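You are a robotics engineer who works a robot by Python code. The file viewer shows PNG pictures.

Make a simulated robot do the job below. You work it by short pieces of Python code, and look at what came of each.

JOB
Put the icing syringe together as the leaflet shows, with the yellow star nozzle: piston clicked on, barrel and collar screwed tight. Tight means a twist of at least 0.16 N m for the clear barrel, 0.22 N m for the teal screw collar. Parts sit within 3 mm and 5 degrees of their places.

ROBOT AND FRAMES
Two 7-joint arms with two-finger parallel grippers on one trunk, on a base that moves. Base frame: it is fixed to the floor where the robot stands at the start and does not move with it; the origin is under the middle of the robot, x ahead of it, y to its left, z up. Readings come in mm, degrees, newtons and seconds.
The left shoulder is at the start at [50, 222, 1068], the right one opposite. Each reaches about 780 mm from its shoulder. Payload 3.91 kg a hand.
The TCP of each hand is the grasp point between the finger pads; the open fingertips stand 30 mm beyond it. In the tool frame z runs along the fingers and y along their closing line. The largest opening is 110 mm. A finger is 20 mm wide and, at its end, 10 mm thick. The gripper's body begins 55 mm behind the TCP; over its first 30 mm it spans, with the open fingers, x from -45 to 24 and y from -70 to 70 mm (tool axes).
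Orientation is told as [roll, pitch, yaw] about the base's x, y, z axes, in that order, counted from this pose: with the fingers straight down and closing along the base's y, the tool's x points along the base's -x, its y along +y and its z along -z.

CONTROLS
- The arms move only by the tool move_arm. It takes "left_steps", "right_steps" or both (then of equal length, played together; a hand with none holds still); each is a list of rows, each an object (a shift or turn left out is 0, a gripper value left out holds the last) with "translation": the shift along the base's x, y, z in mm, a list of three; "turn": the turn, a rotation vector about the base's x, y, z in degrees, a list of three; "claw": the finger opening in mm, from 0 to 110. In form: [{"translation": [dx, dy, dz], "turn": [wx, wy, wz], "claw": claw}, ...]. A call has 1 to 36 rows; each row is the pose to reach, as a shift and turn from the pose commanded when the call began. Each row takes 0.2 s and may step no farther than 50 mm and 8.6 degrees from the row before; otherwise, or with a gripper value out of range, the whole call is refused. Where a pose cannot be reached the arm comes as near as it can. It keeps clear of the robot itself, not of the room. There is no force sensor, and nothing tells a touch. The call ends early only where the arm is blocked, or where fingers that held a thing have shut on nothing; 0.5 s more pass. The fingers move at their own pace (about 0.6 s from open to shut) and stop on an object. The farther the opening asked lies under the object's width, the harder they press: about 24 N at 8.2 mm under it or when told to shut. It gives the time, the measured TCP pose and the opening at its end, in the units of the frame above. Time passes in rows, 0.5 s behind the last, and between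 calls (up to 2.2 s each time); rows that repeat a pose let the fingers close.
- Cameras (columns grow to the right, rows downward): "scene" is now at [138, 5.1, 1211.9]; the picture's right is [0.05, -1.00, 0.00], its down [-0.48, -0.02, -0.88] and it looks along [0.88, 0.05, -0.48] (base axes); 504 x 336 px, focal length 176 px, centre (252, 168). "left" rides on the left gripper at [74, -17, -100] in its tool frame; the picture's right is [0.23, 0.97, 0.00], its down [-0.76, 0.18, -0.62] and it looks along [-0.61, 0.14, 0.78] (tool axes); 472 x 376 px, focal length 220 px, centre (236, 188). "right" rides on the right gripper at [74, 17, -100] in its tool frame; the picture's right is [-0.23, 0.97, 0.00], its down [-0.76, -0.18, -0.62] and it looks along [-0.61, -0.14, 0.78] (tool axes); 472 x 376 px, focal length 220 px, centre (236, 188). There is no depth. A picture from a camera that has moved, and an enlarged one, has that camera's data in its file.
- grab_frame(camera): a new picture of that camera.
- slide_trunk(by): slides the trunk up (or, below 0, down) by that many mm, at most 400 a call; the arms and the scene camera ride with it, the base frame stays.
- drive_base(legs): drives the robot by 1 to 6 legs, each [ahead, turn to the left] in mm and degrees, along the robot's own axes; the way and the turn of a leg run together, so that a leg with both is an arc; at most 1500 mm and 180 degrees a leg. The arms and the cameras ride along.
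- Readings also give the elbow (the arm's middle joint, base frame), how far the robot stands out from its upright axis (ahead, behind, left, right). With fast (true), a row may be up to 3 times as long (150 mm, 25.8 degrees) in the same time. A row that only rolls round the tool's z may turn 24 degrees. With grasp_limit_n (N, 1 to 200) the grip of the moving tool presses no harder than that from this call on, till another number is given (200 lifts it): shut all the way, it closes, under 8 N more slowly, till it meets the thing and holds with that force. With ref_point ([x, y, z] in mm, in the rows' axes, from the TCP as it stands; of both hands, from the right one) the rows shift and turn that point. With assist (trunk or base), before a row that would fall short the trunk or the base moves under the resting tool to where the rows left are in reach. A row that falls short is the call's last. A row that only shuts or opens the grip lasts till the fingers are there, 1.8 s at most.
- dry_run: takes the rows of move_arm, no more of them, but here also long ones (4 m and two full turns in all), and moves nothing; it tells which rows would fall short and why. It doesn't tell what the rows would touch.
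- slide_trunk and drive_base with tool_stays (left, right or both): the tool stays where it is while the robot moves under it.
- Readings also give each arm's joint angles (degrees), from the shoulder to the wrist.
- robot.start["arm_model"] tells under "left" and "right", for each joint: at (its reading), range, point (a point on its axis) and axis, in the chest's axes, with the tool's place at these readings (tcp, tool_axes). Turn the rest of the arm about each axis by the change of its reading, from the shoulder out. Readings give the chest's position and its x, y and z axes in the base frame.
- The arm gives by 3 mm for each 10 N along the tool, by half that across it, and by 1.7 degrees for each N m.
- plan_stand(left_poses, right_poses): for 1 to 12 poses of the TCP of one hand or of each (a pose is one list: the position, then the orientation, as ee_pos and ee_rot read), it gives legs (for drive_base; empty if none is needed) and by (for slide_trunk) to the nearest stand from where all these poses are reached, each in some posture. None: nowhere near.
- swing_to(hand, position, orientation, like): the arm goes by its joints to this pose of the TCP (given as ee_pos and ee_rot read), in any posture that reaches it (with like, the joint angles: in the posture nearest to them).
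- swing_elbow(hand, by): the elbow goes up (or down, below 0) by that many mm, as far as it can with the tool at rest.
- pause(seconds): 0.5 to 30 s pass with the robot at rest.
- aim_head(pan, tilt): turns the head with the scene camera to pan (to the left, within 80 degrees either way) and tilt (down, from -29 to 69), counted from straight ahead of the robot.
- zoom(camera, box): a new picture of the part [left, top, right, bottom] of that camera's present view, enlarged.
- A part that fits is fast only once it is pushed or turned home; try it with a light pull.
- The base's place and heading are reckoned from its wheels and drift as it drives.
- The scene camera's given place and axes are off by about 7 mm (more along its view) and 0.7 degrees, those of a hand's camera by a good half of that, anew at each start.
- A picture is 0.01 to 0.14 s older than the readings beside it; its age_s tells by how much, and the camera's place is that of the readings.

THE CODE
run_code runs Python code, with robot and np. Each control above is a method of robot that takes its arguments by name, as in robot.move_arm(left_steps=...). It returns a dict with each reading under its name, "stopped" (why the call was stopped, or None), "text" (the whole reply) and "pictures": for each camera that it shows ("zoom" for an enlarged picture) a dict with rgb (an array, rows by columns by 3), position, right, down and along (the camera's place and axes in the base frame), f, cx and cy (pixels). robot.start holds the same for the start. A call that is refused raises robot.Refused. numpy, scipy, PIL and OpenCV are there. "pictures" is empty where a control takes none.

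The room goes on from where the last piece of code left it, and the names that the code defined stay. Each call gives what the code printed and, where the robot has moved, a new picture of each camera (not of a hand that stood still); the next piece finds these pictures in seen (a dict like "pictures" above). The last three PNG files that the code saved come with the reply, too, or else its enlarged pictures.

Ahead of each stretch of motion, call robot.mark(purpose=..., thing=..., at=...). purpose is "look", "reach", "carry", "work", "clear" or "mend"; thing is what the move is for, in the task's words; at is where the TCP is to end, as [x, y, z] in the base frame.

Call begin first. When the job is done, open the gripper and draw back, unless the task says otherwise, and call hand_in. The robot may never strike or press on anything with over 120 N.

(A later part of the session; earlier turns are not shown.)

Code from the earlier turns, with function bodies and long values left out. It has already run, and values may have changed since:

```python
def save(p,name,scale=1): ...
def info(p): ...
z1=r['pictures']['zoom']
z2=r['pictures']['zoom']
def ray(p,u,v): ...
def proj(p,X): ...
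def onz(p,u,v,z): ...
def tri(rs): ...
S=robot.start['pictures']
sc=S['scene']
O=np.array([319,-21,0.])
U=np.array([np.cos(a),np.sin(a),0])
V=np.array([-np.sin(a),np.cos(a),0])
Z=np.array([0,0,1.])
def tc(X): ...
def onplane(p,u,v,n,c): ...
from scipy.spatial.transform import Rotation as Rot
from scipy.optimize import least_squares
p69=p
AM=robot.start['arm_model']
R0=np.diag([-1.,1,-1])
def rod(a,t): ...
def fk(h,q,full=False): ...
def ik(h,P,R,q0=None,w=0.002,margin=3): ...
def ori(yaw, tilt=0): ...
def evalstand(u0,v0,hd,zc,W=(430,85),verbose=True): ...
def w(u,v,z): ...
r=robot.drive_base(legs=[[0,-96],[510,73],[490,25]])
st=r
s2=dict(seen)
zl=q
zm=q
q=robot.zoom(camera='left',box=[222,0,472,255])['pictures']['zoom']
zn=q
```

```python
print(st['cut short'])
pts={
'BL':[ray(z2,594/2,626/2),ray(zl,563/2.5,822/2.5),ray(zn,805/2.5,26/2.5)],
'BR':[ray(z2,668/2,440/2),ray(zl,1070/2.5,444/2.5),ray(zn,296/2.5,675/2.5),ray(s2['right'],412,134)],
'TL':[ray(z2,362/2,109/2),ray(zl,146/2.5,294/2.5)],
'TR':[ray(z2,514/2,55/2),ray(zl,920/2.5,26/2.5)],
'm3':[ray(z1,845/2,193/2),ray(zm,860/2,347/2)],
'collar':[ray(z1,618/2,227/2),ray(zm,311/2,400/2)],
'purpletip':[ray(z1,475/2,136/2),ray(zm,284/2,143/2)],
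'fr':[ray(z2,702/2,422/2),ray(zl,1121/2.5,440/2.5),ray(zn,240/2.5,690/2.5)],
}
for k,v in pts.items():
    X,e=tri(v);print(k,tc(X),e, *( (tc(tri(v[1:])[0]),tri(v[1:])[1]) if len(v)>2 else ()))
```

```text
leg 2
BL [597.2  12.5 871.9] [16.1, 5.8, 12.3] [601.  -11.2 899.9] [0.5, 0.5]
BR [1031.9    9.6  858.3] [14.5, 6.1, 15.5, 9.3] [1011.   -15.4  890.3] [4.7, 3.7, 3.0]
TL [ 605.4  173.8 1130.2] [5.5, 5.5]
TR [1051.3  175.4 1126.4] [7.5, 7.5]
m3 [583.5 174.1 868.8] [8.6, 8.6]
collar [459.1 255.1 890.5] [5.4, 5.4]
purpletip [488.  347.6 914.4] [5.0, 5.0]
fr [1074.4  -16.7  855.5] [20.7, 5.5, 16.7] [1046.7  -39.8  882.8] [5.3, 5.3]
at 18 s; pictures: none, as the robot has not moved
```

```python
def camR(p): 
    M=np.array([p['right'],p['down'],p['along']],float).T
    u,_,vt=np.linalg.svd(M);return u@vt
def corr(p,e):
    R=camR(p);R2=R@Rot.from_rotvec(np.radians(e[3:6])).as_matrix()
    q=dict(p);q['position']=np.array(p['position'])+R@e[:3];q['right'],q['down'],q['along']=R2.T;return q
obs=[]
def add(n,p,cam,stand,u,v,s): obs.append((n,p,cam,stand,u/s,v/s))
add('BL',z2,0,0,594,626,2);add('BL',zl,0,1,563,822,2.5);add('BL',zn,1,1,805,26,2.5)
add('BR',z2,0,0,668,440,2);add('BR',zl,0,1,1070,444,2.5);add('BR',zn,1,1,296,675,2.5);add('BR',s2['right'],2,1,412,134,1)
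add('TL',z2,0,0,364,109,2);add('TL',zl,0,1,146,294,2.5)
add('TR',z2,0,0,514,55,2);add('TR',zl,0,1,920,26,2.5)
add('m3',z1,0,0,845,193,2);add('m3',zm,0,1,860,347,2)
add('collar',z1,0,0,618,227,2);add('collar',zm,0,1,311,400,2)
add('ptip',z1,0,0,475,136,2);add('ptip',zm,0,1,284,143,2)
add('fr',z2,0,0,702,422,2);add('fr',zl,0,1,1121,440,2.5);add('fr',zn,1,1,240,690,2.5)
add('nr',p69,0,0,656,292,2.5);add('nr',sc,0,0,272,280,1);add('nr',S['left'],1,0,119,56,1);add('nr',S['right'],2,0,352,5,1)
add('nl',p69,0,0,110,141,2.5);add('nl',sc,0,0,90.4,209.2,1);add('nl',S['left'],1,0,388,213,1)
add('m2',p69,0,0,645,86,2.5);add('m2',z1,0,0,820,607,2);add('m2',S['left'],1,0,135,201,1)
add('m1',p69,0,0,384,76,2.5);add('m1',z1,0,0,94,560,2);add('m1',S['left'],1,0,263,225,1)
add('pl',z2,0,0,258,458,2);add('barrel',z1,0,0,537,442,2);add('yellow',z1,0,0,602,337,2);add('piston',z1,0,0,290,468,2)
names=sorted({o[0] for o in obs})
X0=np.array([onz(*[(o[1],o[4],o[5]) for o in obs if o[0]==n][0],1130 if n in('TL','TR') else 880) for n in names])
flat=dict(fr=0,nr=0,nl=0,m1=3,m2=3,m3=3,pl=0,barrel=3,yellow=3,piston=3,BL=3,BR=3)
def res(x):
    E=x[:18].reshape(3,6);d=x[18:21];zt=x[21];X=x[22:].reshape(-1,3);out=[]
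    for n,p,cam,stand,u,v in obs:
        P=X[names.index(n)]
        if stand==0: P=rod(Z,np.radians(d[2]))@(P-[694,-520,0])+[694+d[0],-520+d[1],0]
        out+=list((proj(corr(p,E[cam]),P)-[u,v])/p['f']/max(0.002,0.8/p['f']))
    for i,s in enumerate((1,.6,.6)): out+=list(E[i,:3]/(4*s))+list(E[i,3:]/(.4*s))
    out+=list(d/[20,20,2])
    for n,h in flat.items(): out.append((X[names.index(n),2]-zt-h)/1.5)
    return np.array(out)
s=least_squares(res,np.r_[np.zeros(21),880,X0.ravel()])
np.set_printoptions(precision=2,suppress=True)
print(s.cost,s.x[:18].reshape(3,6),s.x[18:22]); print('sd',np.sqrt(np.diag(np.linalg.inv(s.jac.T@s.jac)))[:22])
PX=dict(zip(names,s.x[22:].reshape(-1,3)));E0=s.x[:18].reshape(3,6).copy()
for n in names: print(n,PX[n],tc(PX[n]))
```

```text
27.432128615472006 [[  2.22  -1.47 -14.51   0.31   0.01   0.07]
 [  2.75  -0.61   1.8   -0.19   0.1    0.3 ]
 [  1.21   1.43   2.36  -0.04  -0.25   0.05]] [  9.52  16.89   1.29 882.42]
sd [2.09 2.06 1.32 0.16 0.18 0.14 1.84 1.77 1.62 0.18 0.19 0.16 1.97 1.98
 2.1  0.22 0.19 0.22 6.49 3.58 0.28 3.44]
BL [ 886.86 -206.63  886.69] [597.43  -0.02 886.69]
BR [1283.35 -347.33  884.16] [1018.01  -10.58  884.16]
TL [ 936.88  -68.86 1147.01] [ 602.18  146.47 1147.01]
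TR [1329.76 -209.09 1148.38] [1019.18  135.24 1148.38]
barrel [665.74  79.95 885.42] [298.22 203.68 885.42]
collar [828.18  59.74 908.38] [458.9  234.94 908.38]
fr [1306.94 -382.81  882.85] [1051.46  -36.98  882.85]
m1 [582.13 228.46 885.48] [172.61 318.86 885.48]
m2 [563.18 -29.87 885.18] [234.85  67.43 885.18]
m3 [918.44 -56.25 886.49] [580.73 152.72 886.49]
nl [500.12 468.92 882.37] [ 19.95 521.94 882.37]
nr [320.34 -32.52 881.19] [  4.85 -10.54 881.19]
piston [643.95 173.97 885.42] [248.3  286.28 885.42]
pl [1207.06  -25.01  882.42] [845.36 272.08 882.42]
ptip [883.55 136.   933.23] [487.84 324.62 933.23]
yellow [755.88  61.45 885.42] [389.64 214.1  885.42]
at 18 s; pictures: none, as the robot has not moved
```

```python
np.set_printoptions(precision=1,suppress=True)
def eeR(rot): return Rot.from_euler('xyz',rot,degrees=True).as_matrix()@R0
def pose(h,s=None):
    s=s or st; return np.array(s[h+'_ee_pos'],float),eeR(s[h+'_ee_rot'])
CMD={h:pose(h) for h in('left','right')}
CLAW={'left':110.,'right':110.}
from scipy.interpolate import PchipInterpolator
def mkrows(h,wps,step=38,ang=7,n=None,claw=None,ease=True,cl=(0,1)):
    P0,R0_=CMD[h]
    Ps=[P0]+[np.array(p,float) for p,_ in wps];Rs=[R0_]
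    for _,R in wps: Rs.append(Rs[-1] if R is None else R)
    rv=[Rot.from_matrix(Rs[i+1]@Rs[i].T).as_rotvec() for i in range(len(wps))]
    L=np.r_[0,np.cumsum([max(np.linalg.norm(Ps[i+1]-Ps[i])/step,np.degrees(np.linalg.norm(rv[i]))/ang,1e-3) for i in range(len(wps))])]
    f=PchipInterpolator(L,np.array(Ps))
    if n is None: n=max(1,int(np.ceil(L[-1]+(1.5 if ease else 0))))
    wt=np.ones(n)
    if ease and n>=3: wt[0]=wt[-1]=.45
    if ease and n>=5: wt[1]=wt[-2]=.8
    ss=np.cumsum(wt)/wt.sum()*L[-1];rows=[]
    for k,s_ in enumerate(ss):
        i=min(np.searchsorted(L,s_-1e-9)-1,len(wps)-1);a=(s_-L[i])/(L[i+1]-L[i])
        R=Rot.from_rotvec(rv[i]*a).as_matrix()@Rs[i]
        row={'translation':(f(min(s_,L[-1]))-P0).round(3).tolist(),'turn':np.degrees(Rot.from_matrix(R@R0_.T).as_rotvec()).round(4).tolist()}
        if claw is not None and (k+1)/n>cl[0]: row['claw']=float(claw)
        rows.append(row)
    return rows
def show(s=None,hs=('left','right')):
    s=s or st
    print('t',s['time_s'],'stopped',s['stopped'],{k:v for k,v in s.items() if k not in robot.start})
    for h in hs: print(' ',h,s[h+'_ee_pos'],s[h+'_ee_rot'],'w',s[h+'_grip_width'],'cmd',CMD[h][0],'q',s[h+'_joint angles'],'el',s[h+'_elbow'])
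def run(left=None,right=None,quiet=False,**kw):
    global st
    a={}
    if left: a['left_steps']=left
    if right: a['right_steps']=right
    st=robot.move_arm(**a,**kw)
    for h,rows in(('left',left),('right',right)):
        if rows:
            P,R=CMD[h];l=rows[-1]
            CMD[h]=(P+np.array(l.get('translation',[0,0,0])),Rot.from_rotvec(np.radians(l.get('turn',[0,0,0]))).as_matrix()@R)
    if not quiet: show(hs=[h for h,x in(('left',left),('right',right)) if x])
    return st
rows=mkrows('left',[([1150,-110,1240],ori(-8)),([1200,-25,1170],ori(-12))],claw=50)
print(len(rows));d=robot.dry_run(left_steps=rows);print(d['text'])
d=robot.dry_run(left_steps=mkrows('left',[([1150,-110,1240],ori(-8)),([1200,-25,1170],ori(-12)),([1207,-25,1005],None)]));print(d['text'])
```

```text
14
every row is in reach
every row is in reach
at 18 s; pictures: scene
```

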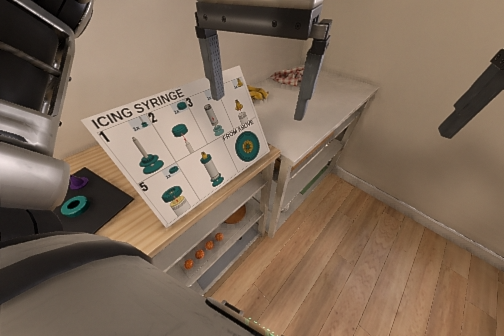

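```python
robot.mark(purpose='reach',thing='plunger of the icing syringe',at=[1207,-25,1005])
run(left=mkrows('left',[([1160,-85,1238],ori(-8)),([1200,-25,1175],ori(-12))],claw=56));
```

```text
t 20.8 stopped None {"left joints allow a turn about the tool's z of": [150.0, -190.0]}
  left [1198.0, -24.8, 1177.0] [-0.1, 0.1, -12.0] w 55.9 cmd [1200.  -25. 1175.] q [116.3, 52.9, -106.7, 47.4, 98.4, -104.1, -18.4] el [924.3, -78.5, 1291.4]
at 21 s; pictures: scene, left
```

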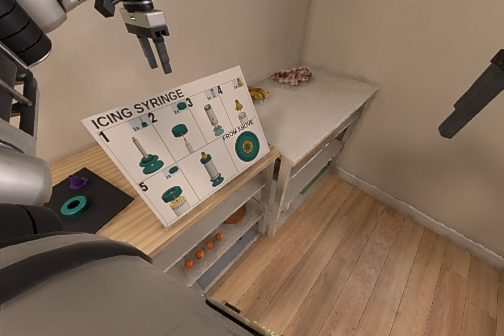

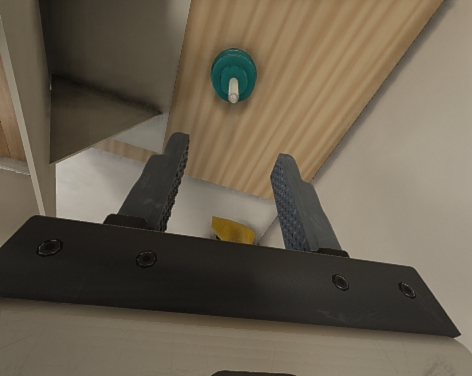

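```python
def zoomat(cam,c,half,name=None,sc_=2):
    asp=504/336 if cam=='scene' else 472/376
    W_,H_=(504,336) if cam=='scene' else (472,376)
    b=[max(0,c[0]-half*asp),max(0,c[1]-half),min(W_,c[0]+half*asp),min(H_,c[1]+half)]
    q=robot.zoom(camera=cam,box=[int(round(x)) for x in b])['pictures']['zoom']
    if name: save(q,name,sc_)
    return q
a1=zoomat('left',(234,75),35,'a.png',2.5);print(info(a1)); st_a1=st
```

```text
{'position': [1123.7, -27.1, 1276.6], 'right': [-0.0196, 0.9998, -0.0001], 'down': [0.7849, 0.0154, 0.6195], 'along': [0.6194, 0.0121, -0.785], 'f': 1177.6, 'cx': 246.7, 'cy': 794.1, 'age_s': 0.027, 'rgb': (376, 472, 3)}
at 21 s; pictures: a.png
```

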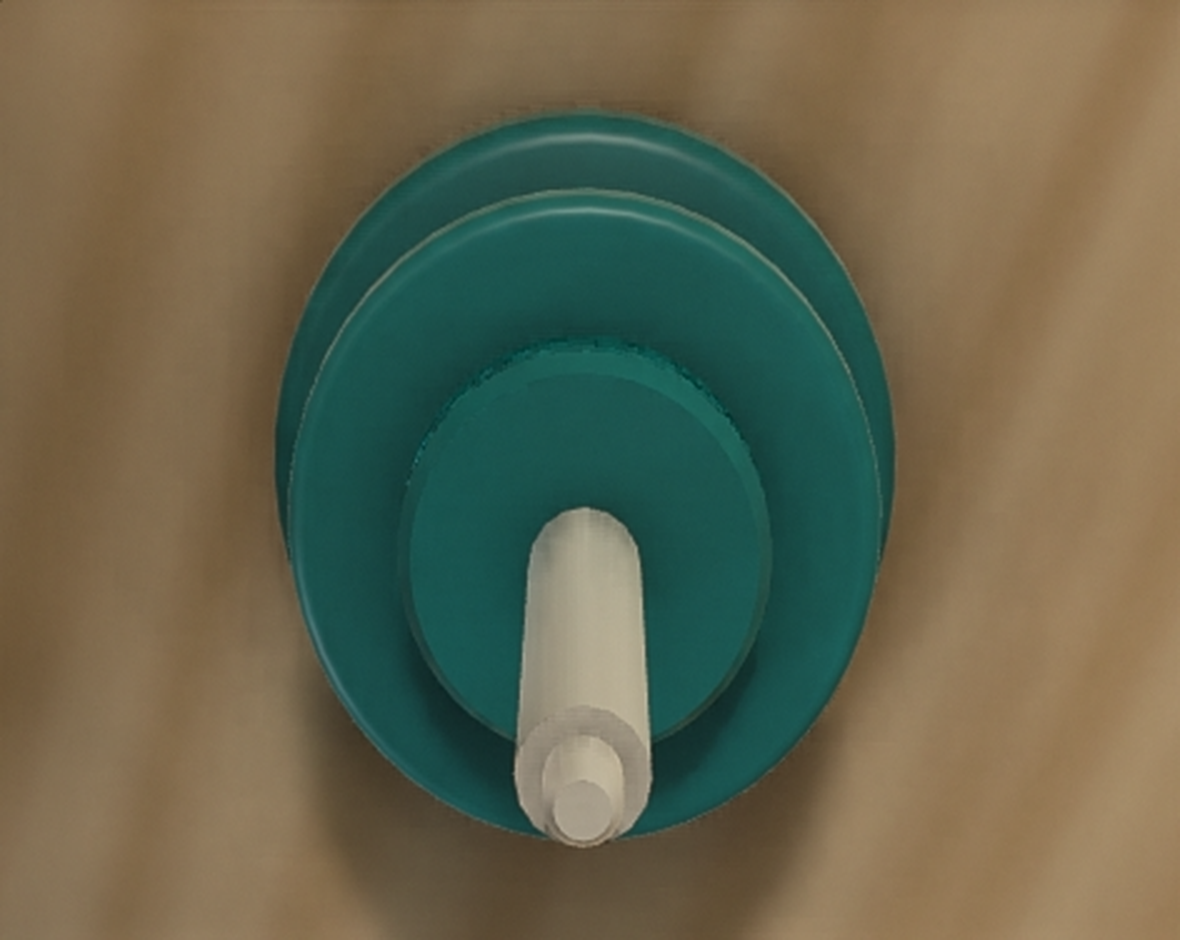

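```python
tip=onz(a1,582/2.5,810/2.5,1015);print(tip,onz(a1,586/2.5,110/2.5,886),onz(a1,276/2.5,450/2.5,886),onz(a1,896/2.5,450/2.5,886))
run(left=mkrows('left',[([tip[0],tip[1],1070],None)],claw=44))
a2=zoomat('left',proj(robot.grab_frame(camera='left')['pictures']['left'],[tip[0],tip[1],950]),60,'a.png',2.5);print(info(a2)); st_a2=st
```

```text
[1201.3  -28.6 1015. ] [1163.3  -29.8  886. ] [1198.6  -66.5  886. ] [1197.1    7.8  886. ]
t 22.2 stopped None {"left joints allow a turn about the tool's z of": [150.0, -180.0]}
  left [1200.4, -28.8, 1071.6] [0.0, 0.1, -11.9] w 43.8 cmd [1201.3  -28.6 1070. ] q [106.4, 58.5, -108.9, 57.7, 99.6, -90.6, -13.7] el [911.6, -59.8, 1255.9]
{'position': [1125.4, -31.4, 1170.0], 'right': [-0.0212, 0.9998, 0.0026], 'down': [0.7833, 0.0149, 0.6214], 'along': [0.6212, 0.0153, -0.7834], 'f': 686.3, 'cx': 234.4, 'cy': 428.7, 'age_s': 0.025, 'rgb': (376, 472, 3)}
at 22 s; pictures: scene, left, a.png
```

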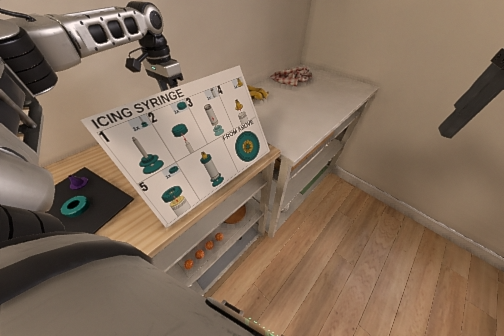

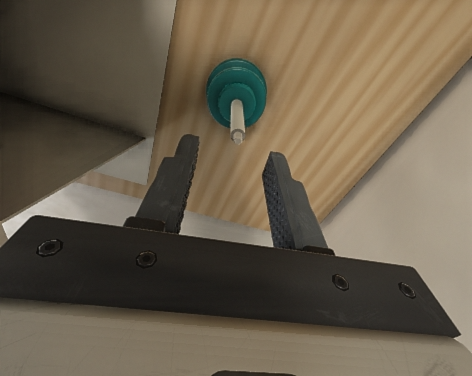

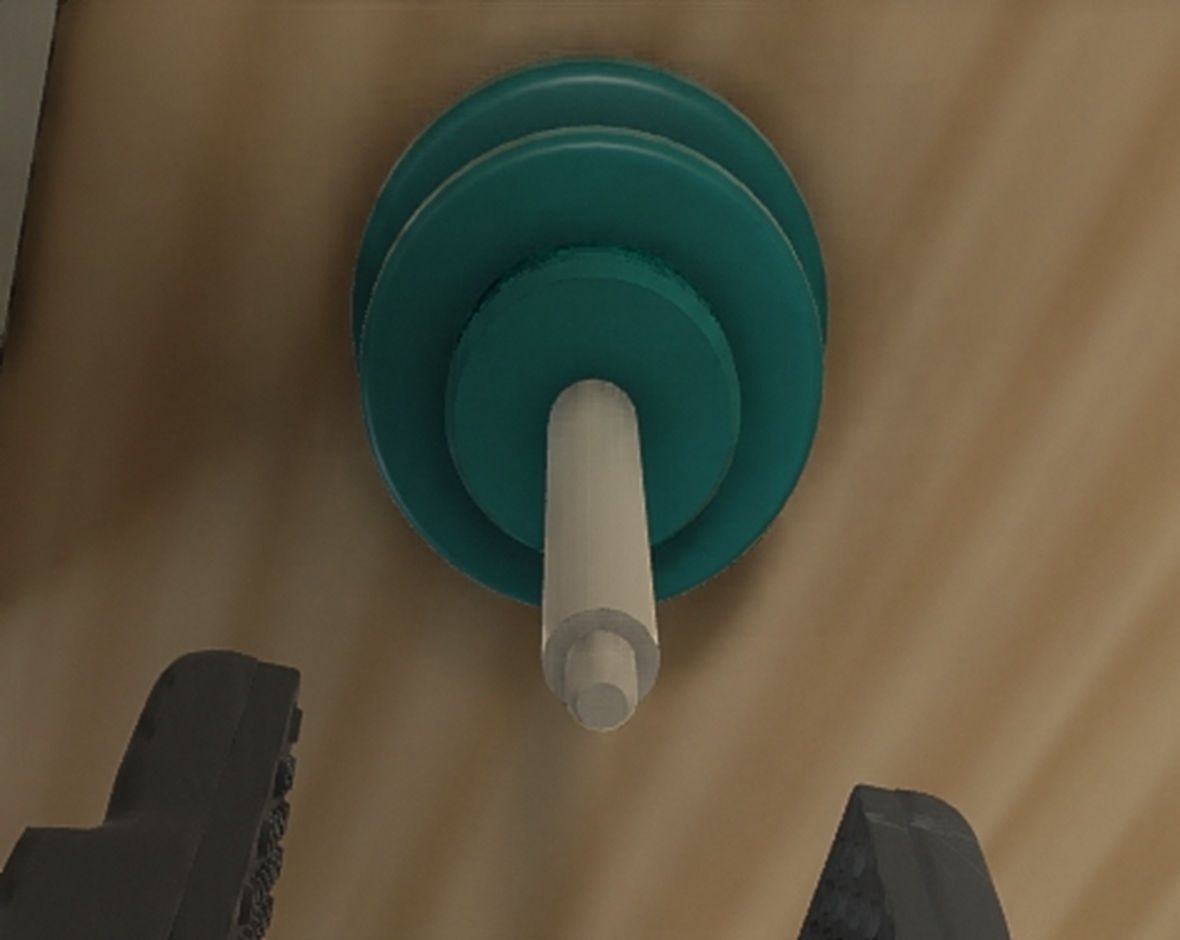

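```python
for n,a,b in [('tip',(582,810),(603,706)),('sh near',(583,706),(601,608)),('rodfoot near',(585,507),(593,379)),('thr near',(586,373),(594,277)),('flange near',(586,188),(594,126)),('plate near',(586,110),(594,58))]:
    print(n,tri([ray(a1,a[0]/2.5,a[1]/2.5),ray(a2,b[0]/2.5,b[1]/2.5)]),tri([ray(corr(a1,E0[1]),a[0]/2.5,a[1]/2.5),ray(corr(a2,E0[1]),b[0]/2.5,b[1]/2.5)]))
for i in range(3): print(robot.grab_frame(camera='left')['pictures']['left']['position'])
```

```text
tip (array([1199.7,  -28.2, 1020.3]), [0.4, 0.4]) (array([1201.7,  -24.7, 1016.8]), [0.2, 0.2])
sh near (array([1193.8,  -28.3, 1011.1]), [0.3, 0.3]) (array([1195.9,  -24.8, 1007.2]), [0.1, 0.1])
rodfoot near (array([1192. ,  -28.8,  944.1]), [0.3, 0.3]) (array([1194.7,  -24.9,  938. ]), [0.1, 0.1])
thr near (array([1179.4,  -28.9,  946.2]), [0.2, 0.2]) (array([1182.1,  -24.9,  938.8]), [0.0, 0.0])
flange near (array([1164.6,  -29.2,  937.4]), [0.2, 0.2]) (array([1167.5,  -25.1,  926.4]), [0.0, 0.0])
plate near (array([1159.3,  -29.3,  924.6]), [0.3, 0.3]) (array([1162.4,  -25.1,  910.3]), [0.1, 0.1])
[1125.4  -31.4 1170. ]
[1125.4  -31.4 1170. ]
[1125.4  -31.4 1170. ]
at 22 s; pictures: none, as the robot has not moved
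```

```python
def totool(h,X,s=None):
    P,R=pose(h,s);return R.T@(np.array(X)-P)
for c in [(299,669),(858,785)]:
    print(totool('left',onz(a2,c[0]/2.5,c[1]/2.5,a2['position'][2]-130)))
run(left=mkrows('left',[([1200.5,-27.5,1003],None)],claw=30,step=28))
run(left=[{'claw':0}])
a3=zoomat('left',(236,150),90,'a.png',2.5);print(info(a3)); st_a3=st
```

```text
[  8.  -26.6  31.6]
[ 8.1 21.3 31.6]
t 23.5 stopped None {"left joints allow a turn about the tool's z of": [150.0, -190.0]}
  left [1199.7, -27.3, 1005.1] [0.0, 0.1, -11.9] w 29.8 cmd [1200.5  -27.5 1003. ] q [99.4, 58.9, -111.1, 58.4, 101.0, -81.6, -13.8] el [917.6, -54.9, 1233.4]
t 24.0 stopped None {"left joints allow a turn about the tool's z of": [150.0, -190.0]}
  left [1199.7, -27.4, 1004.9] [0.0, 0.1, -11.9] w 11.5 cmd [1200.5  -27.5 1003. ] q [99.4, 58.9, -111.1, 58.4, 100.9, -81.6, -13.8] el [917.6, -54.9, 1233.4]
{'position': [1125.2, -29.0, 1102.9], 'right': [-0.0204, 0.9998, 0.0022], 'down': [0.783, 0.0147, 0.6218], 'along': [0.6216, 0.0144, -0.7832], 'f': 458.5, 'cx': 236.0, 'cy': 267.4, 'age_s': 0.04, 'rgb': (376, 472, 3)}
at 24 s; pictures: scene, left, a.png
```

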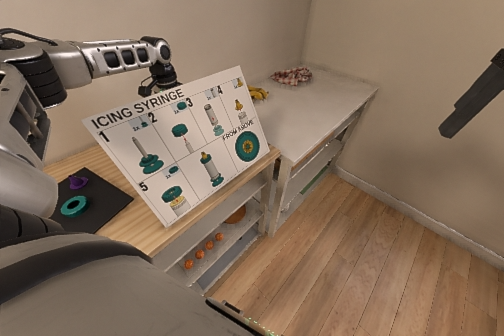

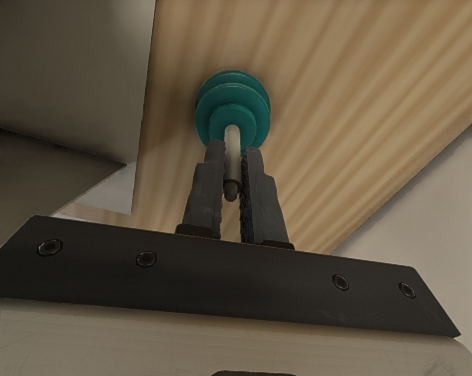

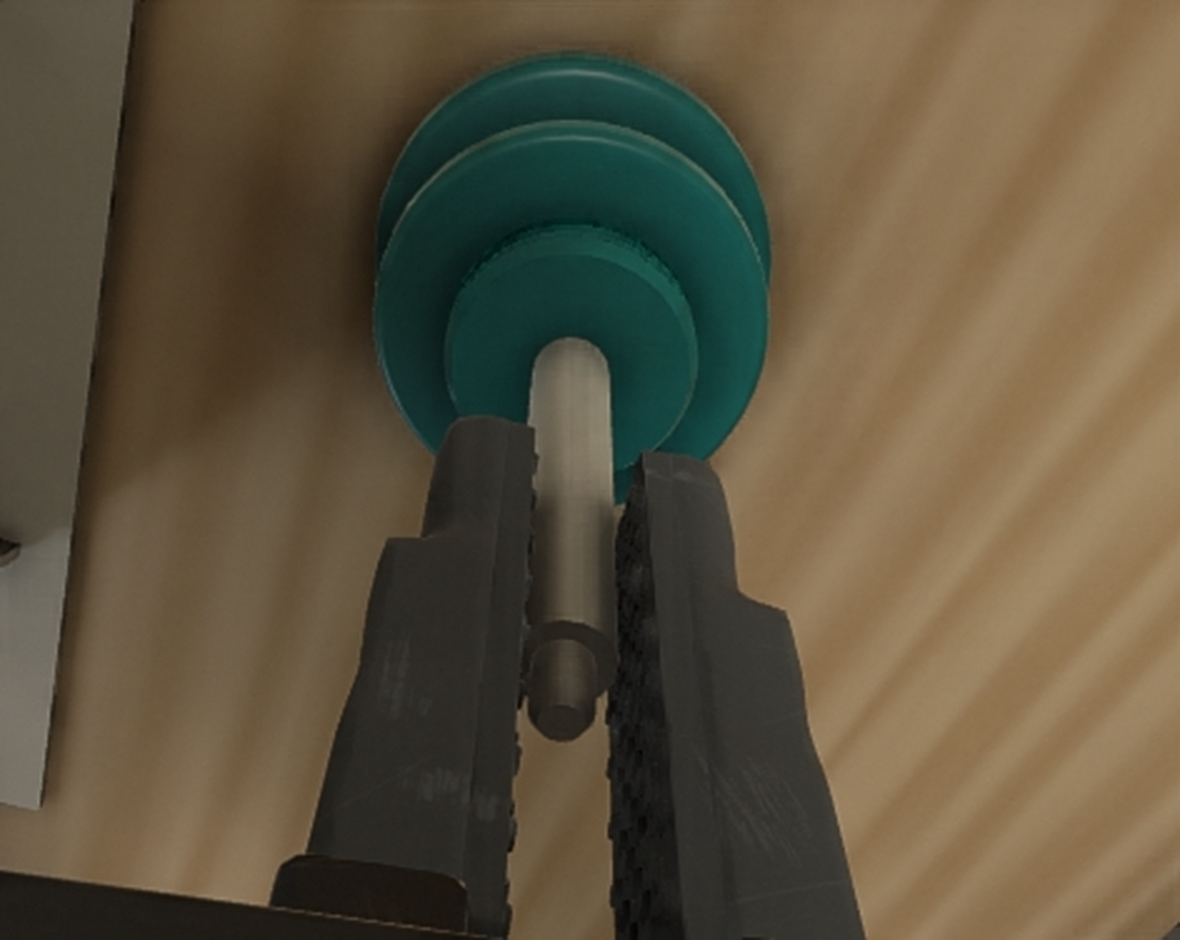

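```python
def evalstand(u0,v0,hd,zc,W=(460,72)):
    Rb=rod(Z,np.radians(hd));c=np.array([u0,v0,zc])
    sh=Rb@np.array([50,222,0])+c
    def t(h,n,P,yaw,tilt,q0=None):
        if yaw is None: yaw=np.degrees(np.arctan2(P[1]-sh[1],P[0]-sh[0]))
        q,e=ik(h,Rb.T@(np.array(P)-c),Rb.T@ori(yaw,tilt),q0)
        el=fk(h,q,True)[2]
        print(' ',h,n,round(e,1),q,'elbow',el[3],'wrist',el[5])
    print(u0,v0,hd,zc,'W in robot',Rb.T@(np.array([*W,0])-c))
    t('left','piston',(248,286,918),None,0)
    t('left','collar',(459,235,918),None,0)
    t('left','W low',(*W,1010),hd,0)
    t('left','W hi',(*W,1170),hd,0)
    for y in (100,112):
        t('right','hold',(W[0]+5,W[1]-14,920),y,15,[50,10,-60,100,-100,60,-100])
evalstand(525,-325,82,1212)
evalstand(530,-310,90,1212)
evalstand(511,-358,75,1212)
rows=mkrows('left',[([1195,-25,1060],None),([1100,10,1095],ori(-5)),([880,65,1100],ori(20)),([800,0,1100],ori(45))],step=42)
print(len(rows),robot.dry_run(left_steps=rows)['text'])
```

```text
525 -325 82 1212 W in robot [  384.1   119.6 -1212. ]
  left piston 0.0 [ 77.6  40.  -87.8  51.7  86.1 -79.6  26.8] elbow [285.4 398.3 -50.8] wrist [ 566.5  359.3 -104. ]
  left collar 0.0 [ 80.9  23.6 -95.1  66.3  85.8 -78.7  34.5] elbow [327.  323.1 -46. ] wrist [ 545.4  143.3 -104. ]
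  left W low 0.0 [ 90.4  38.9 -92.9 114.7  89.2 -87.5  75.8] elbow [294.1 393.7   0.8] wrist [384.1 119.6 -12. ]
  left W hi 0.0 [ 106.    36.2  -80.4  107.3  108.5 -103.9   74.4] elbow [291.1 382.3  72.5] wrist [384.1 119.6 148. ]
  right hold 0.0 [  69.2   -2.1  -90.7   92.2 -125.4   87.3 -103.4] elbow [ 327.2 -191.2 -105.8] wrist [ 324.2   97.5 -108.5]
  right hold 0.0 [  69.8   -0.3  -91.1   93.4 -123.7   83.7 -115.4] elbow [ 329.1 -200.6 -103.1] wrist [ 328.3   88.1 -108.5]
530 -310 90 1212 W in robot [  382.    70. -1212.]
  left piston 0.0 [ 80.   27.4 -92.2  43.4  88.8 -78.9  22.5] elbow [319.1 341.7 -48.2] wrist [ 596.  282. -104.]
  left collar 0.0 [ 81.4  12.5 -96.4  59.7  86.8 -78.7  31. ] elbow [341.2 267.3 -46.3] wrist [ 545.   71. -104.]
  left W low 0.0 [ 90.8  29.5 -93.2 110.8  89.6 -87.1  81.3] elbow [318.9 351.4   2.5] wrist [382.  70. -12.]
  left W hi 0.0 [ 106.7   27.4  -81.3  103.5  108.7 -102.1   79.2] elbow [310.8 341.8  81.5] wrist [382.  70. 148.]
  right hold 0.0 [  67.4    5.8  -89.4  101.2 -127.3   91.2  -95.7] elbow [ 325.4 -232.2 -114.2] wrist [ 319.6   56.5 -108.5]
  right hold 0.0 [  68.2    7.7  -89.9  102.5 -126.    87.4 -107.4] elbow [ 326.4 -242.1 -110.6] wrist [ 322.4   46.6 -108.5]
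511 -358 75 1212 W in robot [  402.1   160.6 -1212. ]
  left piston 0.0 [ 79.2  44.6 -92.   47.9  90.7 -77.7  24.8] elbow [271.8 417.  -43.1] wrist [ 554.   420.7 -104. ]
  left collar 0.0 [ 81.   28.8 -94.9  63.   87.1 -78.2  32.8] elbow [316.7 348.3 -44.1] wrist [ 559.3  203.7 -104. ]
  left W low 0.0 [ 87.1  45.1 -88.9 112.7  87.8 -89.9  67.6] elbow [273.8 419.2 -10.9] wrist [402.1 160.6 -12. ]
  left W hi 0.0 [ 105.3   41.9  -80.6  105.4  106.8 -105.5   66.7] elbow [275.4 406.4  65.2] wrist [402.1 160.6 148. ]
  right hold 0.0 [  70.5   -8.9  -90.7   80.4 -123.    82.7 -114.5] elbow [ 324.3 -156.5  -97.3] wrist [ 345.4  131.3 -108.5]
  right hold 0.0 [  70.9   -7.2  -90.8   81.4 -120.9   79.6 -126.8] elbow [ 326.6 -165.   -96. ] wrist [ 350.6  122.5 -108.5]
15 every row is in reach
at 24 s; pictures: scene
```

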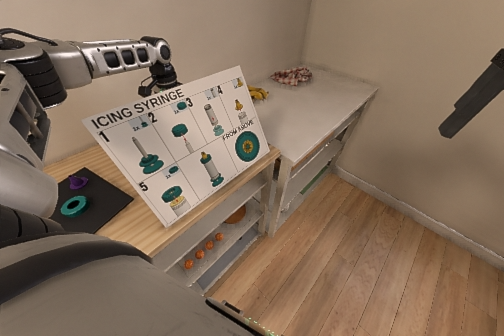

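```python
def evalhold(u0,v0,hd,zc,W=(460,72)):
    Rb=rod(Z,np.radians(hd));c=np.array([u0,v0,zc])
    print(u0,v0,hd,zc,'W in robot',Rb.T@(np.array([*W,0])-c))
    for y in (100,112):
      for tl in (75,68):
        q,e=ik('right',Rb.T@(np.array([W[0]+5,W[1]-14,920])-c),Rb.T@ori(y,tl),[50,10,-60,100,-100,60,-100])
        el=fk('right',q,True)[2]
        print(' ',y,tl,round(e,1),q,'elbow',el[3],'wrist',el[5])
evalhold(525,-325,82,1212)
evalhold(530,-310,90,1212)
evalhold(511,-358,75,1212)
evalhold(520,-340,82,1212)
```

```text
525 -325 82 1212 W in robot [  384.1   119.6 -1212. ]
  100 75 24.7 [  90.   -20.  -134.6  105.  -161.    92.4  -42.5] elbow [ 324.9 -107.   -14.2] wrist [ 203.7   63.8 -212.9]
  100 68 6.8 [  90.6  -20.  -135.1  105.3 -161.    89.3  -42. ] elbow [ 325.1 -107.2  -11.1] wrist [ 205.5   61.2 -212.9]
  112 75 40.1 [  97.   -20.  -136.5  109.  -161.    82.7  -42.2] elbow [ 324.7 -107.5   19.2] wrist [ 214.4   47.5 -198. ]
  112 68 23.5 [  98.5  -20.  -137.3  109.4 -161.    78.4  -41.4] elbow [ 324.2 -107.7   26.3] wrist [ 219.3   43.3 -196.4]
530 -310 90 1212 W in robot [  382.    70. -1212.]
  100 75 8.1 [  88.3  -20.  -139.9  108.3 -161.   102.7  -34. ] elbow [ 324.8 -108.3  -23.4] wrist [ 189.5   36.4 -233.5]
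  100 68 0.0 [  88.7  -16.7 -137.   110.2 -161.    98.5  -37.2] elbow [ 330.8 -123.5  -21.1] wrist [ 194.5   34.4 -220.8]
  112 75 27.4 [  96.   -20.  -141.6  113.7 -161.    93.1  -33.1] elbow [ 325.6 -108.8   13.4] wrist [ 199.5   16.6 -214.1]
  112 68 12.6 [  98.5  -20.  -142.5  114.9 -161.    87.7  -31.8] elbow [ 324.9 -109.    25.3] wrist [ 205.    10.1 -208.9]
511 -358 75 1212 W in robot [  402.1   160.6 -1212. ]
  100 75 34.8 [  91.6  -20.  -131.8   99.1 -161.    80.2  -49.3] elbow [ 324.9 -106.4   -5.9] wrist [ 232.7   86.2 -200.2]
  100 68 16.3 [  91.8  -20.  -132.3   98.9 -161.    77.5  -49.2] elbow [ 325.  -106.5   -4.9] wrist [ 234.9   84.8 -201.6]
  112 75 63.9 [  17.4    8.4  -55.3   99.9 -161.    29.7 -169. ] elbow [ 149.9 -249.2 -279.8] wrist [ 307.5  -11.4 -235.4]
  112 68 31.2 [  98.6  -20.  -134.8  101.7 -161.    66.5  -49.2] elbow [ 323.9 -107.1   27.2] wrist [ 249.5   70.5 -187.9]
520 -340 82 1212 W in robot [  399.6   116.8 -1212. ]
  100 75 22.6 [  91.3  -20.  -136.1  103.4 -161.    90.   -41.3] elbow [ 325.3 -107.4   -8.3] wrist [ 217.5   62.  -215.9]
  100 68 5.0 [  92.4  -20.  -136.8  104.  -161.    86.5  -40.4] elbow [ 325.4 -107.6   -3.2] wrist [ 220.2   58.1 -215.1]
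  112 75 39.5 [  98.2  -20.  -137.9  107.3 -161.    80.3  -41. ] elbow [ 324.5 -107.8   24.4] wrist [ 228.2   46.4 -199.9]
  112 68 23.5 [  99.9  -20.  -138.8  107.8 -161.    75.6  -40.1] elbow [ 323.7 -108.1   32.5] wrist [ 233.7   41.7 -197.4]
at 24 s; pictures: none, as the robot has not moved
```

```python
import time
def bestik(h,P,R,seeds):
    rg=np.array(AM[h]['range']);best=None
    for q0 in seeds:
        def f(q):
            p,r=fk(h,q);m=np.minimum(q-rg[:,0],rg[:,1]-q)
            return np.r_[p-P,np.degrees(Rot.from_matrix(r@R.T).as_rotvec())*3,0.05*np.maximum(0,25-m)]
        s=least_squares(f,np.array(q0,float),method='lm',max_nfev=400)
        q=s.x;m=np.minimum(q-rg[:,0],rg[:,1]-q).min();e=np.linalg.norm(s.fun[:6])
        if e<1 and (best is None or m>best[0]): best=(m,q)
    return best
t0=time.time()
for zc in (1160,1212):
  for x,y in ((390,70),(390,0),(430,30),(430,-50)):
    for yaw in (15,30,45):
        R=ori(yaw,70);P=np.array([x,y,918-zc])-R[:,2]*15
        o=[]
        for sd in ([88,-10,-137,110,-150,98,-37],[10,20,-50,110,-150,30,-160],[10,20,-50,110,30,-30,20],[50,0,-90,110,20,-70,90]):
            b=bestik('right',P,R,[sd])
            if b: o.append(b)
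        b=max(o,key=lambda a:a[0]);el=fk('right',b[1],True)[2]
        print(zc,x,y,yaw,[round(a[0]) for a in o],b[1].round(),el[3].round(),el[5].round())
print(time.time()-t0)
```

```text
1160 390 70 15 [4, 4, 25, 26] [ 38.  11. -87. 118. -29. -89.  74.] [ 233. -261. -233.] [ 204.   20. -172.]
1160 390 70 30 [-13, -38, 21, 21] [  77.   13. -119.  123.  -10.  -82.  106.] [ 334. -274.  -73.] [ 223.  -26. -172.]
1160 390 70 45 [-15, -15, 20, 20] [  82.   22. -122.  124.  -17.  -60.  106.] [ 329. -316.  -49.] [ 254.  -66. -172.]
1160 390 0 15 [-2, -2, 15, 15] [ 48.  26. -96. 129. -24. -90.  84.] [ 254. -334. -186.] [ 204.  -50. -172.]
1160 390 0 30 [-22, -27, 12, 12] [  78.   29. -122.  132.  -18.  -77.  106.] [ 310. -351.  -68.] [ 223.  -96. -172.]
1160 390 0 45 [-5, -5, 13, 13] [  80.   39. -122.  131.  -25.  -52.  103.] [ 285. -398.  -53.] [ 254. -136. -172.]
1160 430 30 15 [-3, -3, 24, 24] [  69.   17. -109.  120.  -10.  -90.  101.] [ 318. -292. -110.] [ 244.  -20. -172.]
1160 430 30 30 [-21, -27, 21, 21] [  82.   23. -121.  123.  -12.  -72.  109.] [ 327. -321.  -51.] [ 263.  -66. -172.]
1160 430 30 45 [-5, -5, 22, 22] [  84.   31. -122.  122.  -20.  -49.  108.] [ 311. -361.  -38.] [ 294. -106. -172.]
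1160 430 -50 15 [-12, -36, 15, 15] [  80.   30. -122.  129.  -12.  -86.  111.] [ 310. -356.  -57.] [ 244. -100. -172.]
1160 430 -50 30 [-14, -14, 14, 14] [  81.   42. -122.  130.  -21.  -62.  106.] [ 279. -407.  -49.] [ 263. -146. -172.]
1160 430 -50 45 [6, 6, 18, 18] [  83.   50. -122.  126.  -29.  -37.  107.] [ 253. -438.  -36.] [ 294. -186. -172.]
1212 390 70 15 [-3, -3, 25, 25] [ -1.   2. -58. 111. -49. -57.  50.] [  55. -216. -298.] [ 204.   20. -224.]
1212 390 70 30 [-18, -37, 27, 28] [ 42.  22. -94. 116. -28. -67.  80.] [ 238. -314. -212.] [ 223.  -26. -224.]
1212 390 70 45 [-42, -16, 27, 27] [ 47.  30. -95. 117. -23. -47.  77.] [ 244. -352. -186.] [ 254.  -66. -224.]
1212 390 0 15 [-8, -44, 23, 23] [  56.   23. -111.  121.  -25.  -90.  100.] [ 280. -321. -162.] [ 204.  -50. -224.]
1212 390 0 30 [-26, -25, 20, 20] [  68.   29. -122.  124.  -27.  -73.  106.] [ 295. -352. -110.] [ 223.  -96. -224.]
1212 390 0 45 [-7, -7, 21, 21] [  71.   38. -122.  123.  -34.  -50.  106.] [ 278. -391.  -91.] [ 254. -136. -224.]
1212 430 30 15 [-8, -8, 30, 31] [ 47.  20. -96. 113. -26. -80.  89.] [ 257. -307. -198.] [ 244.  -20. -224.]
1212 430 30 30 [-25, -27, 28, 28] [ 46.  30. -92. 116. -24. -59.  83.] [ 242. -352. -188.] [ 263.  -66. -224.]
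1212 430 30 45 [-7, -7, 30, 30] [ 49.  37. -92. 114. -20. -37.  79.] [ 240. -384. -164.] [ 294. -106. -224.]
1212 430 -50 15 [-16, -34, 22, 22] [  70.   30. -122.  122.  -21.  -83.  112.] [ 298. -355.  -99.] [ 244. -100. -224.]
1212 430 -50 30 [-46, -14, 22, 22] [  72.   40. -122.  122.  -30.  -60.  109.] [ 274. -399.  -85.] [ 263. -146. -224.]
1212 430 -50 45 [3, 3, 25, 25] [ 16.  44. -52. 119.  12. -24.  29.] [ 123. -419. -212.] [ 294. -186. -224.]
19.01035451889038
at 24 s; pictures: none, as the robot has not moved
```

```python
Wb=w(460,72,1003);print(Wb)
robot.mark(purpose='carry',thing='plunger of the icing syringe',at=Wb.round().tolist())
run(left=mkrows('left',[([1198,-26,1050],None)],step=25))
a4=zoomat('left',(236,150),90,'a.png',2.5);st_a4=st
```

```text
[ 778.6  -95.5 1003. ]
t 25.3 stopped None {"left joints allow a turn about the tool's z of": [150.0, -180.0]}
  left [1198.0, -24.5, 1051.7] [0.0, 0.2, -11.9] w 11.5 cmd [1198.  -26. 1050.] q [104.3, 59.6, -109.0, 58.8, 99.5, -88.3, -13.8] el [911.9, -56.0, 1248.8]
at 25 s; pictures: scene, left, a.png
```

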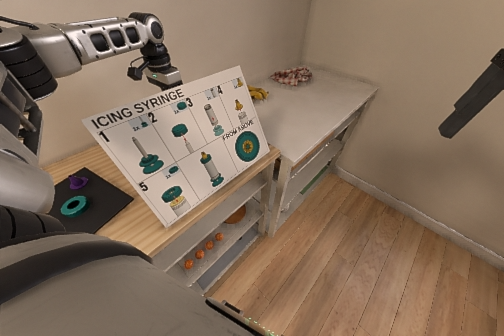

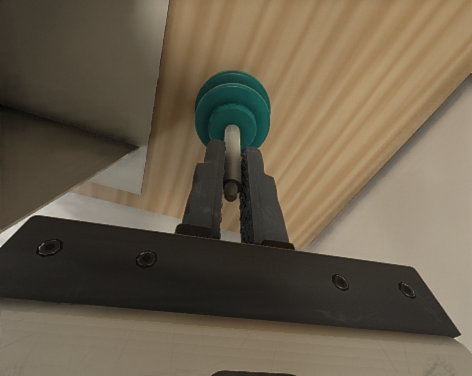

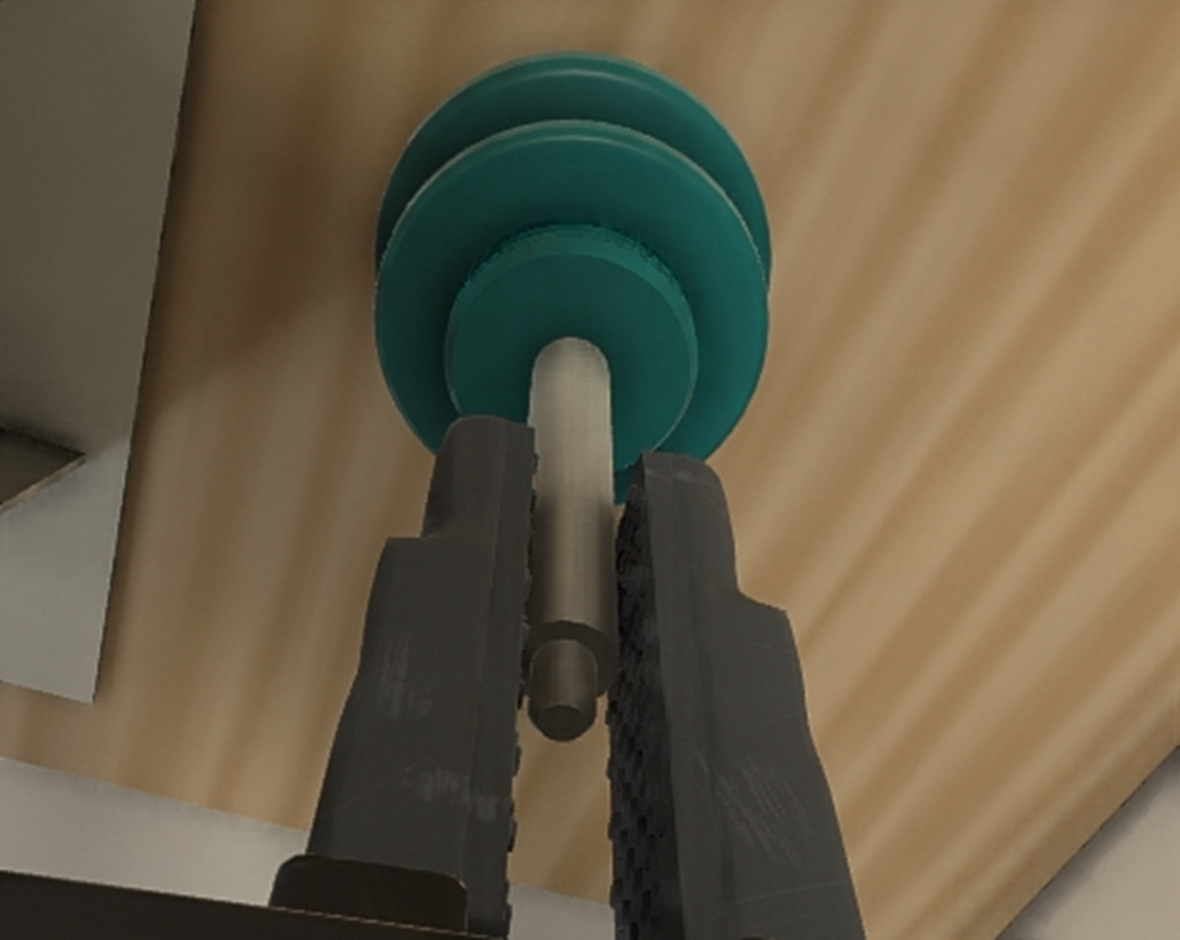

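```python
run(left=mkrows('left',[([1100,10,1090],ori(-5)),([880,65,1100],ori(22)),([800,0,1100],ori(48))],step=42))
def chest(s=None):
    s=s or st;return np.array(s['chest position']),np.array(s['chest axes']).T
c,Rc=chest()
Ppre=np.array([345,55,1030-1212.]);Rpre=ori(28,68)
b=bestik('right',Ppre,Rpre,[[46,30,-92,116,-24,-59,83],[77,13,-119,123,-10,-82,106]]);print(b)
qpre=b[1];q0=np.array(st['right_joint angles'])
for a in np.linspace(0,1,9):
    P,R,pts=fk('right',q0+(qpre-q0)*a,True);print(P,tc(c+Rc@P),pts[3],pts[5])
```

```text
t 28.6 stopped None {"left joints allow a turn about the tool's z of": [200.0, -140.0]}
  left [800.6, 0.6, 1100.6] [0.0, -0.3, 47.9] w 0.0 cmd [ 800.    0. 1100.] q [84.9, 140.2, -72.5, 122.8, 101.0, -99.5, 32.3] el [532.8, -95.5, 1236.0]
(np.float64(9.558499425336748), array([  98. ,    3.6, -122.6,  134.4,    8.5,  -92. ,  121.6]))
[ 367.6 -166.2   25.1] [ 913.7 -405.9 1238. ] [ 270.2 -404.9   84.7] [ 367.6 -166.3  215.1]
[341.2 -59.4  -8.1] [ 856.  -312.2 1204.9] [ 286.8 -384.4   81.6] [ 366.8 -121.3  169.8]
[301.5  30.2 -19.3] [ 790.8 -239.  1193.6] [ 301.5 -362.9   77.2] [357.1 -83.2 122.6]
[272.4  98.7 -17.2] [ 742.1 -182.7 1195.7] [ 314.3 -340.7   71.5] [339.5 -53.   75.4]
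[267.4 145.9 -18.8] [ 723.  -139.2 1194.1] [ 325.1 -317.9   64.7] [315.5 -31.4  29.8]
[285.  169.6 -40. ] [ 732.5 -111.3 1172.9] [ 333.7 -294.7   57.1] [286.8 -18.4 -12.7]
[312.6 164.  -84.6] [ 760.5 -108.2 1128.3] [ 340.2 -271.2   48.7] [255.  -13.9 -51. ]
[ 335.5  124.3 -139.9] [ 794.5 -139.  1072.9] [ 344.6 -247.7   39.9] [222.  -17.3 -83.9]
[ 345.   55. -182.] [ 824.6 -202.1 1030.9] [ 346.8 -224.2   30.7] [ 189.5  -27.7 -110.8]
at 29 s; pictures: scene, left
```

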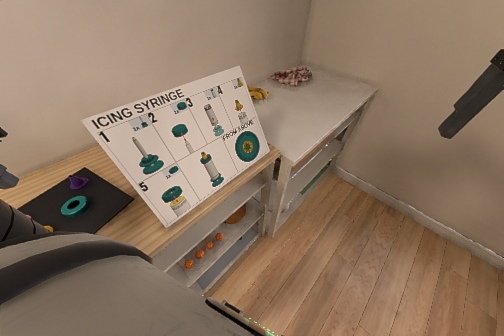

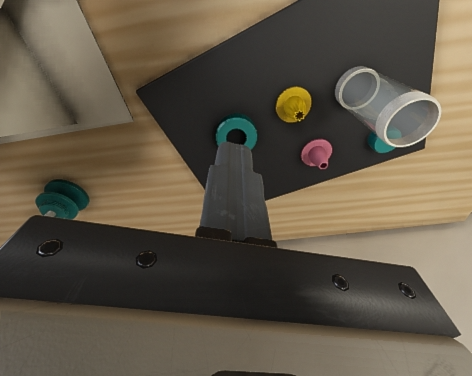

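```python
print(st['text'])
b1=zoomat('left',(62,195),35,'a.png',2.5);b0=robot.grab_frame(camera='left')['pictures']['left'];save(b0,'b.png',2.5);st_b=st
b2=zoomat('left',(330,115),95,'c.png',2.5)
print(onz(b0,66,195,885),tc(onz(b0,66,195,885)),tc(onz(b0,132,121,885)))
```

```text
time_s: 28.6
left_ee_pos: [800.6, 0.6, 1100.6]
left_ee_rot: [0.0, -0.3, 47.9]
left_grip_width: 0.0
left_joint angles: [84.9, 140.2, -72.5, 122.8, 101.0, -99.5, 32.3]
left_elbow: [532.8, -95.5, 1236.0]
right_ee_pos: [1061.8, -690.3, 1237.4]
right_ee_rot: [0.0, 0.1, -0.3]
right_grip_width: 110.1
right_joint angles: [109.5, 41.4, -71.4, 105.2, -65.5, 115.2, -108.1]
right_elbow: [962.4, -927.5, 1297.3]
left joints allow a turn about the tool's z of: [200.0, -140.0]
trunk travel left (down, up): [-455.0, 28.0]
robot x, y, heading: [693.7, -519.7, -0.1]
stands out: [413.0, 293.0, 579.0, 472.0]
chest position: [694.7, -522.3, 1212.9]
chest axes: [[1.0, -0.0058, 0.0], [0.0058, 1.0, -0.0001], [0.0, 0.0001, 1.0]]
head pan, tilt: [25.0, 48.1]
[1174.3   13.8  885. ] [802.2 298.8 885. ] [610.8 189.2 885. ]
at 29 s; pictures: a.png, b.png, c.png
```

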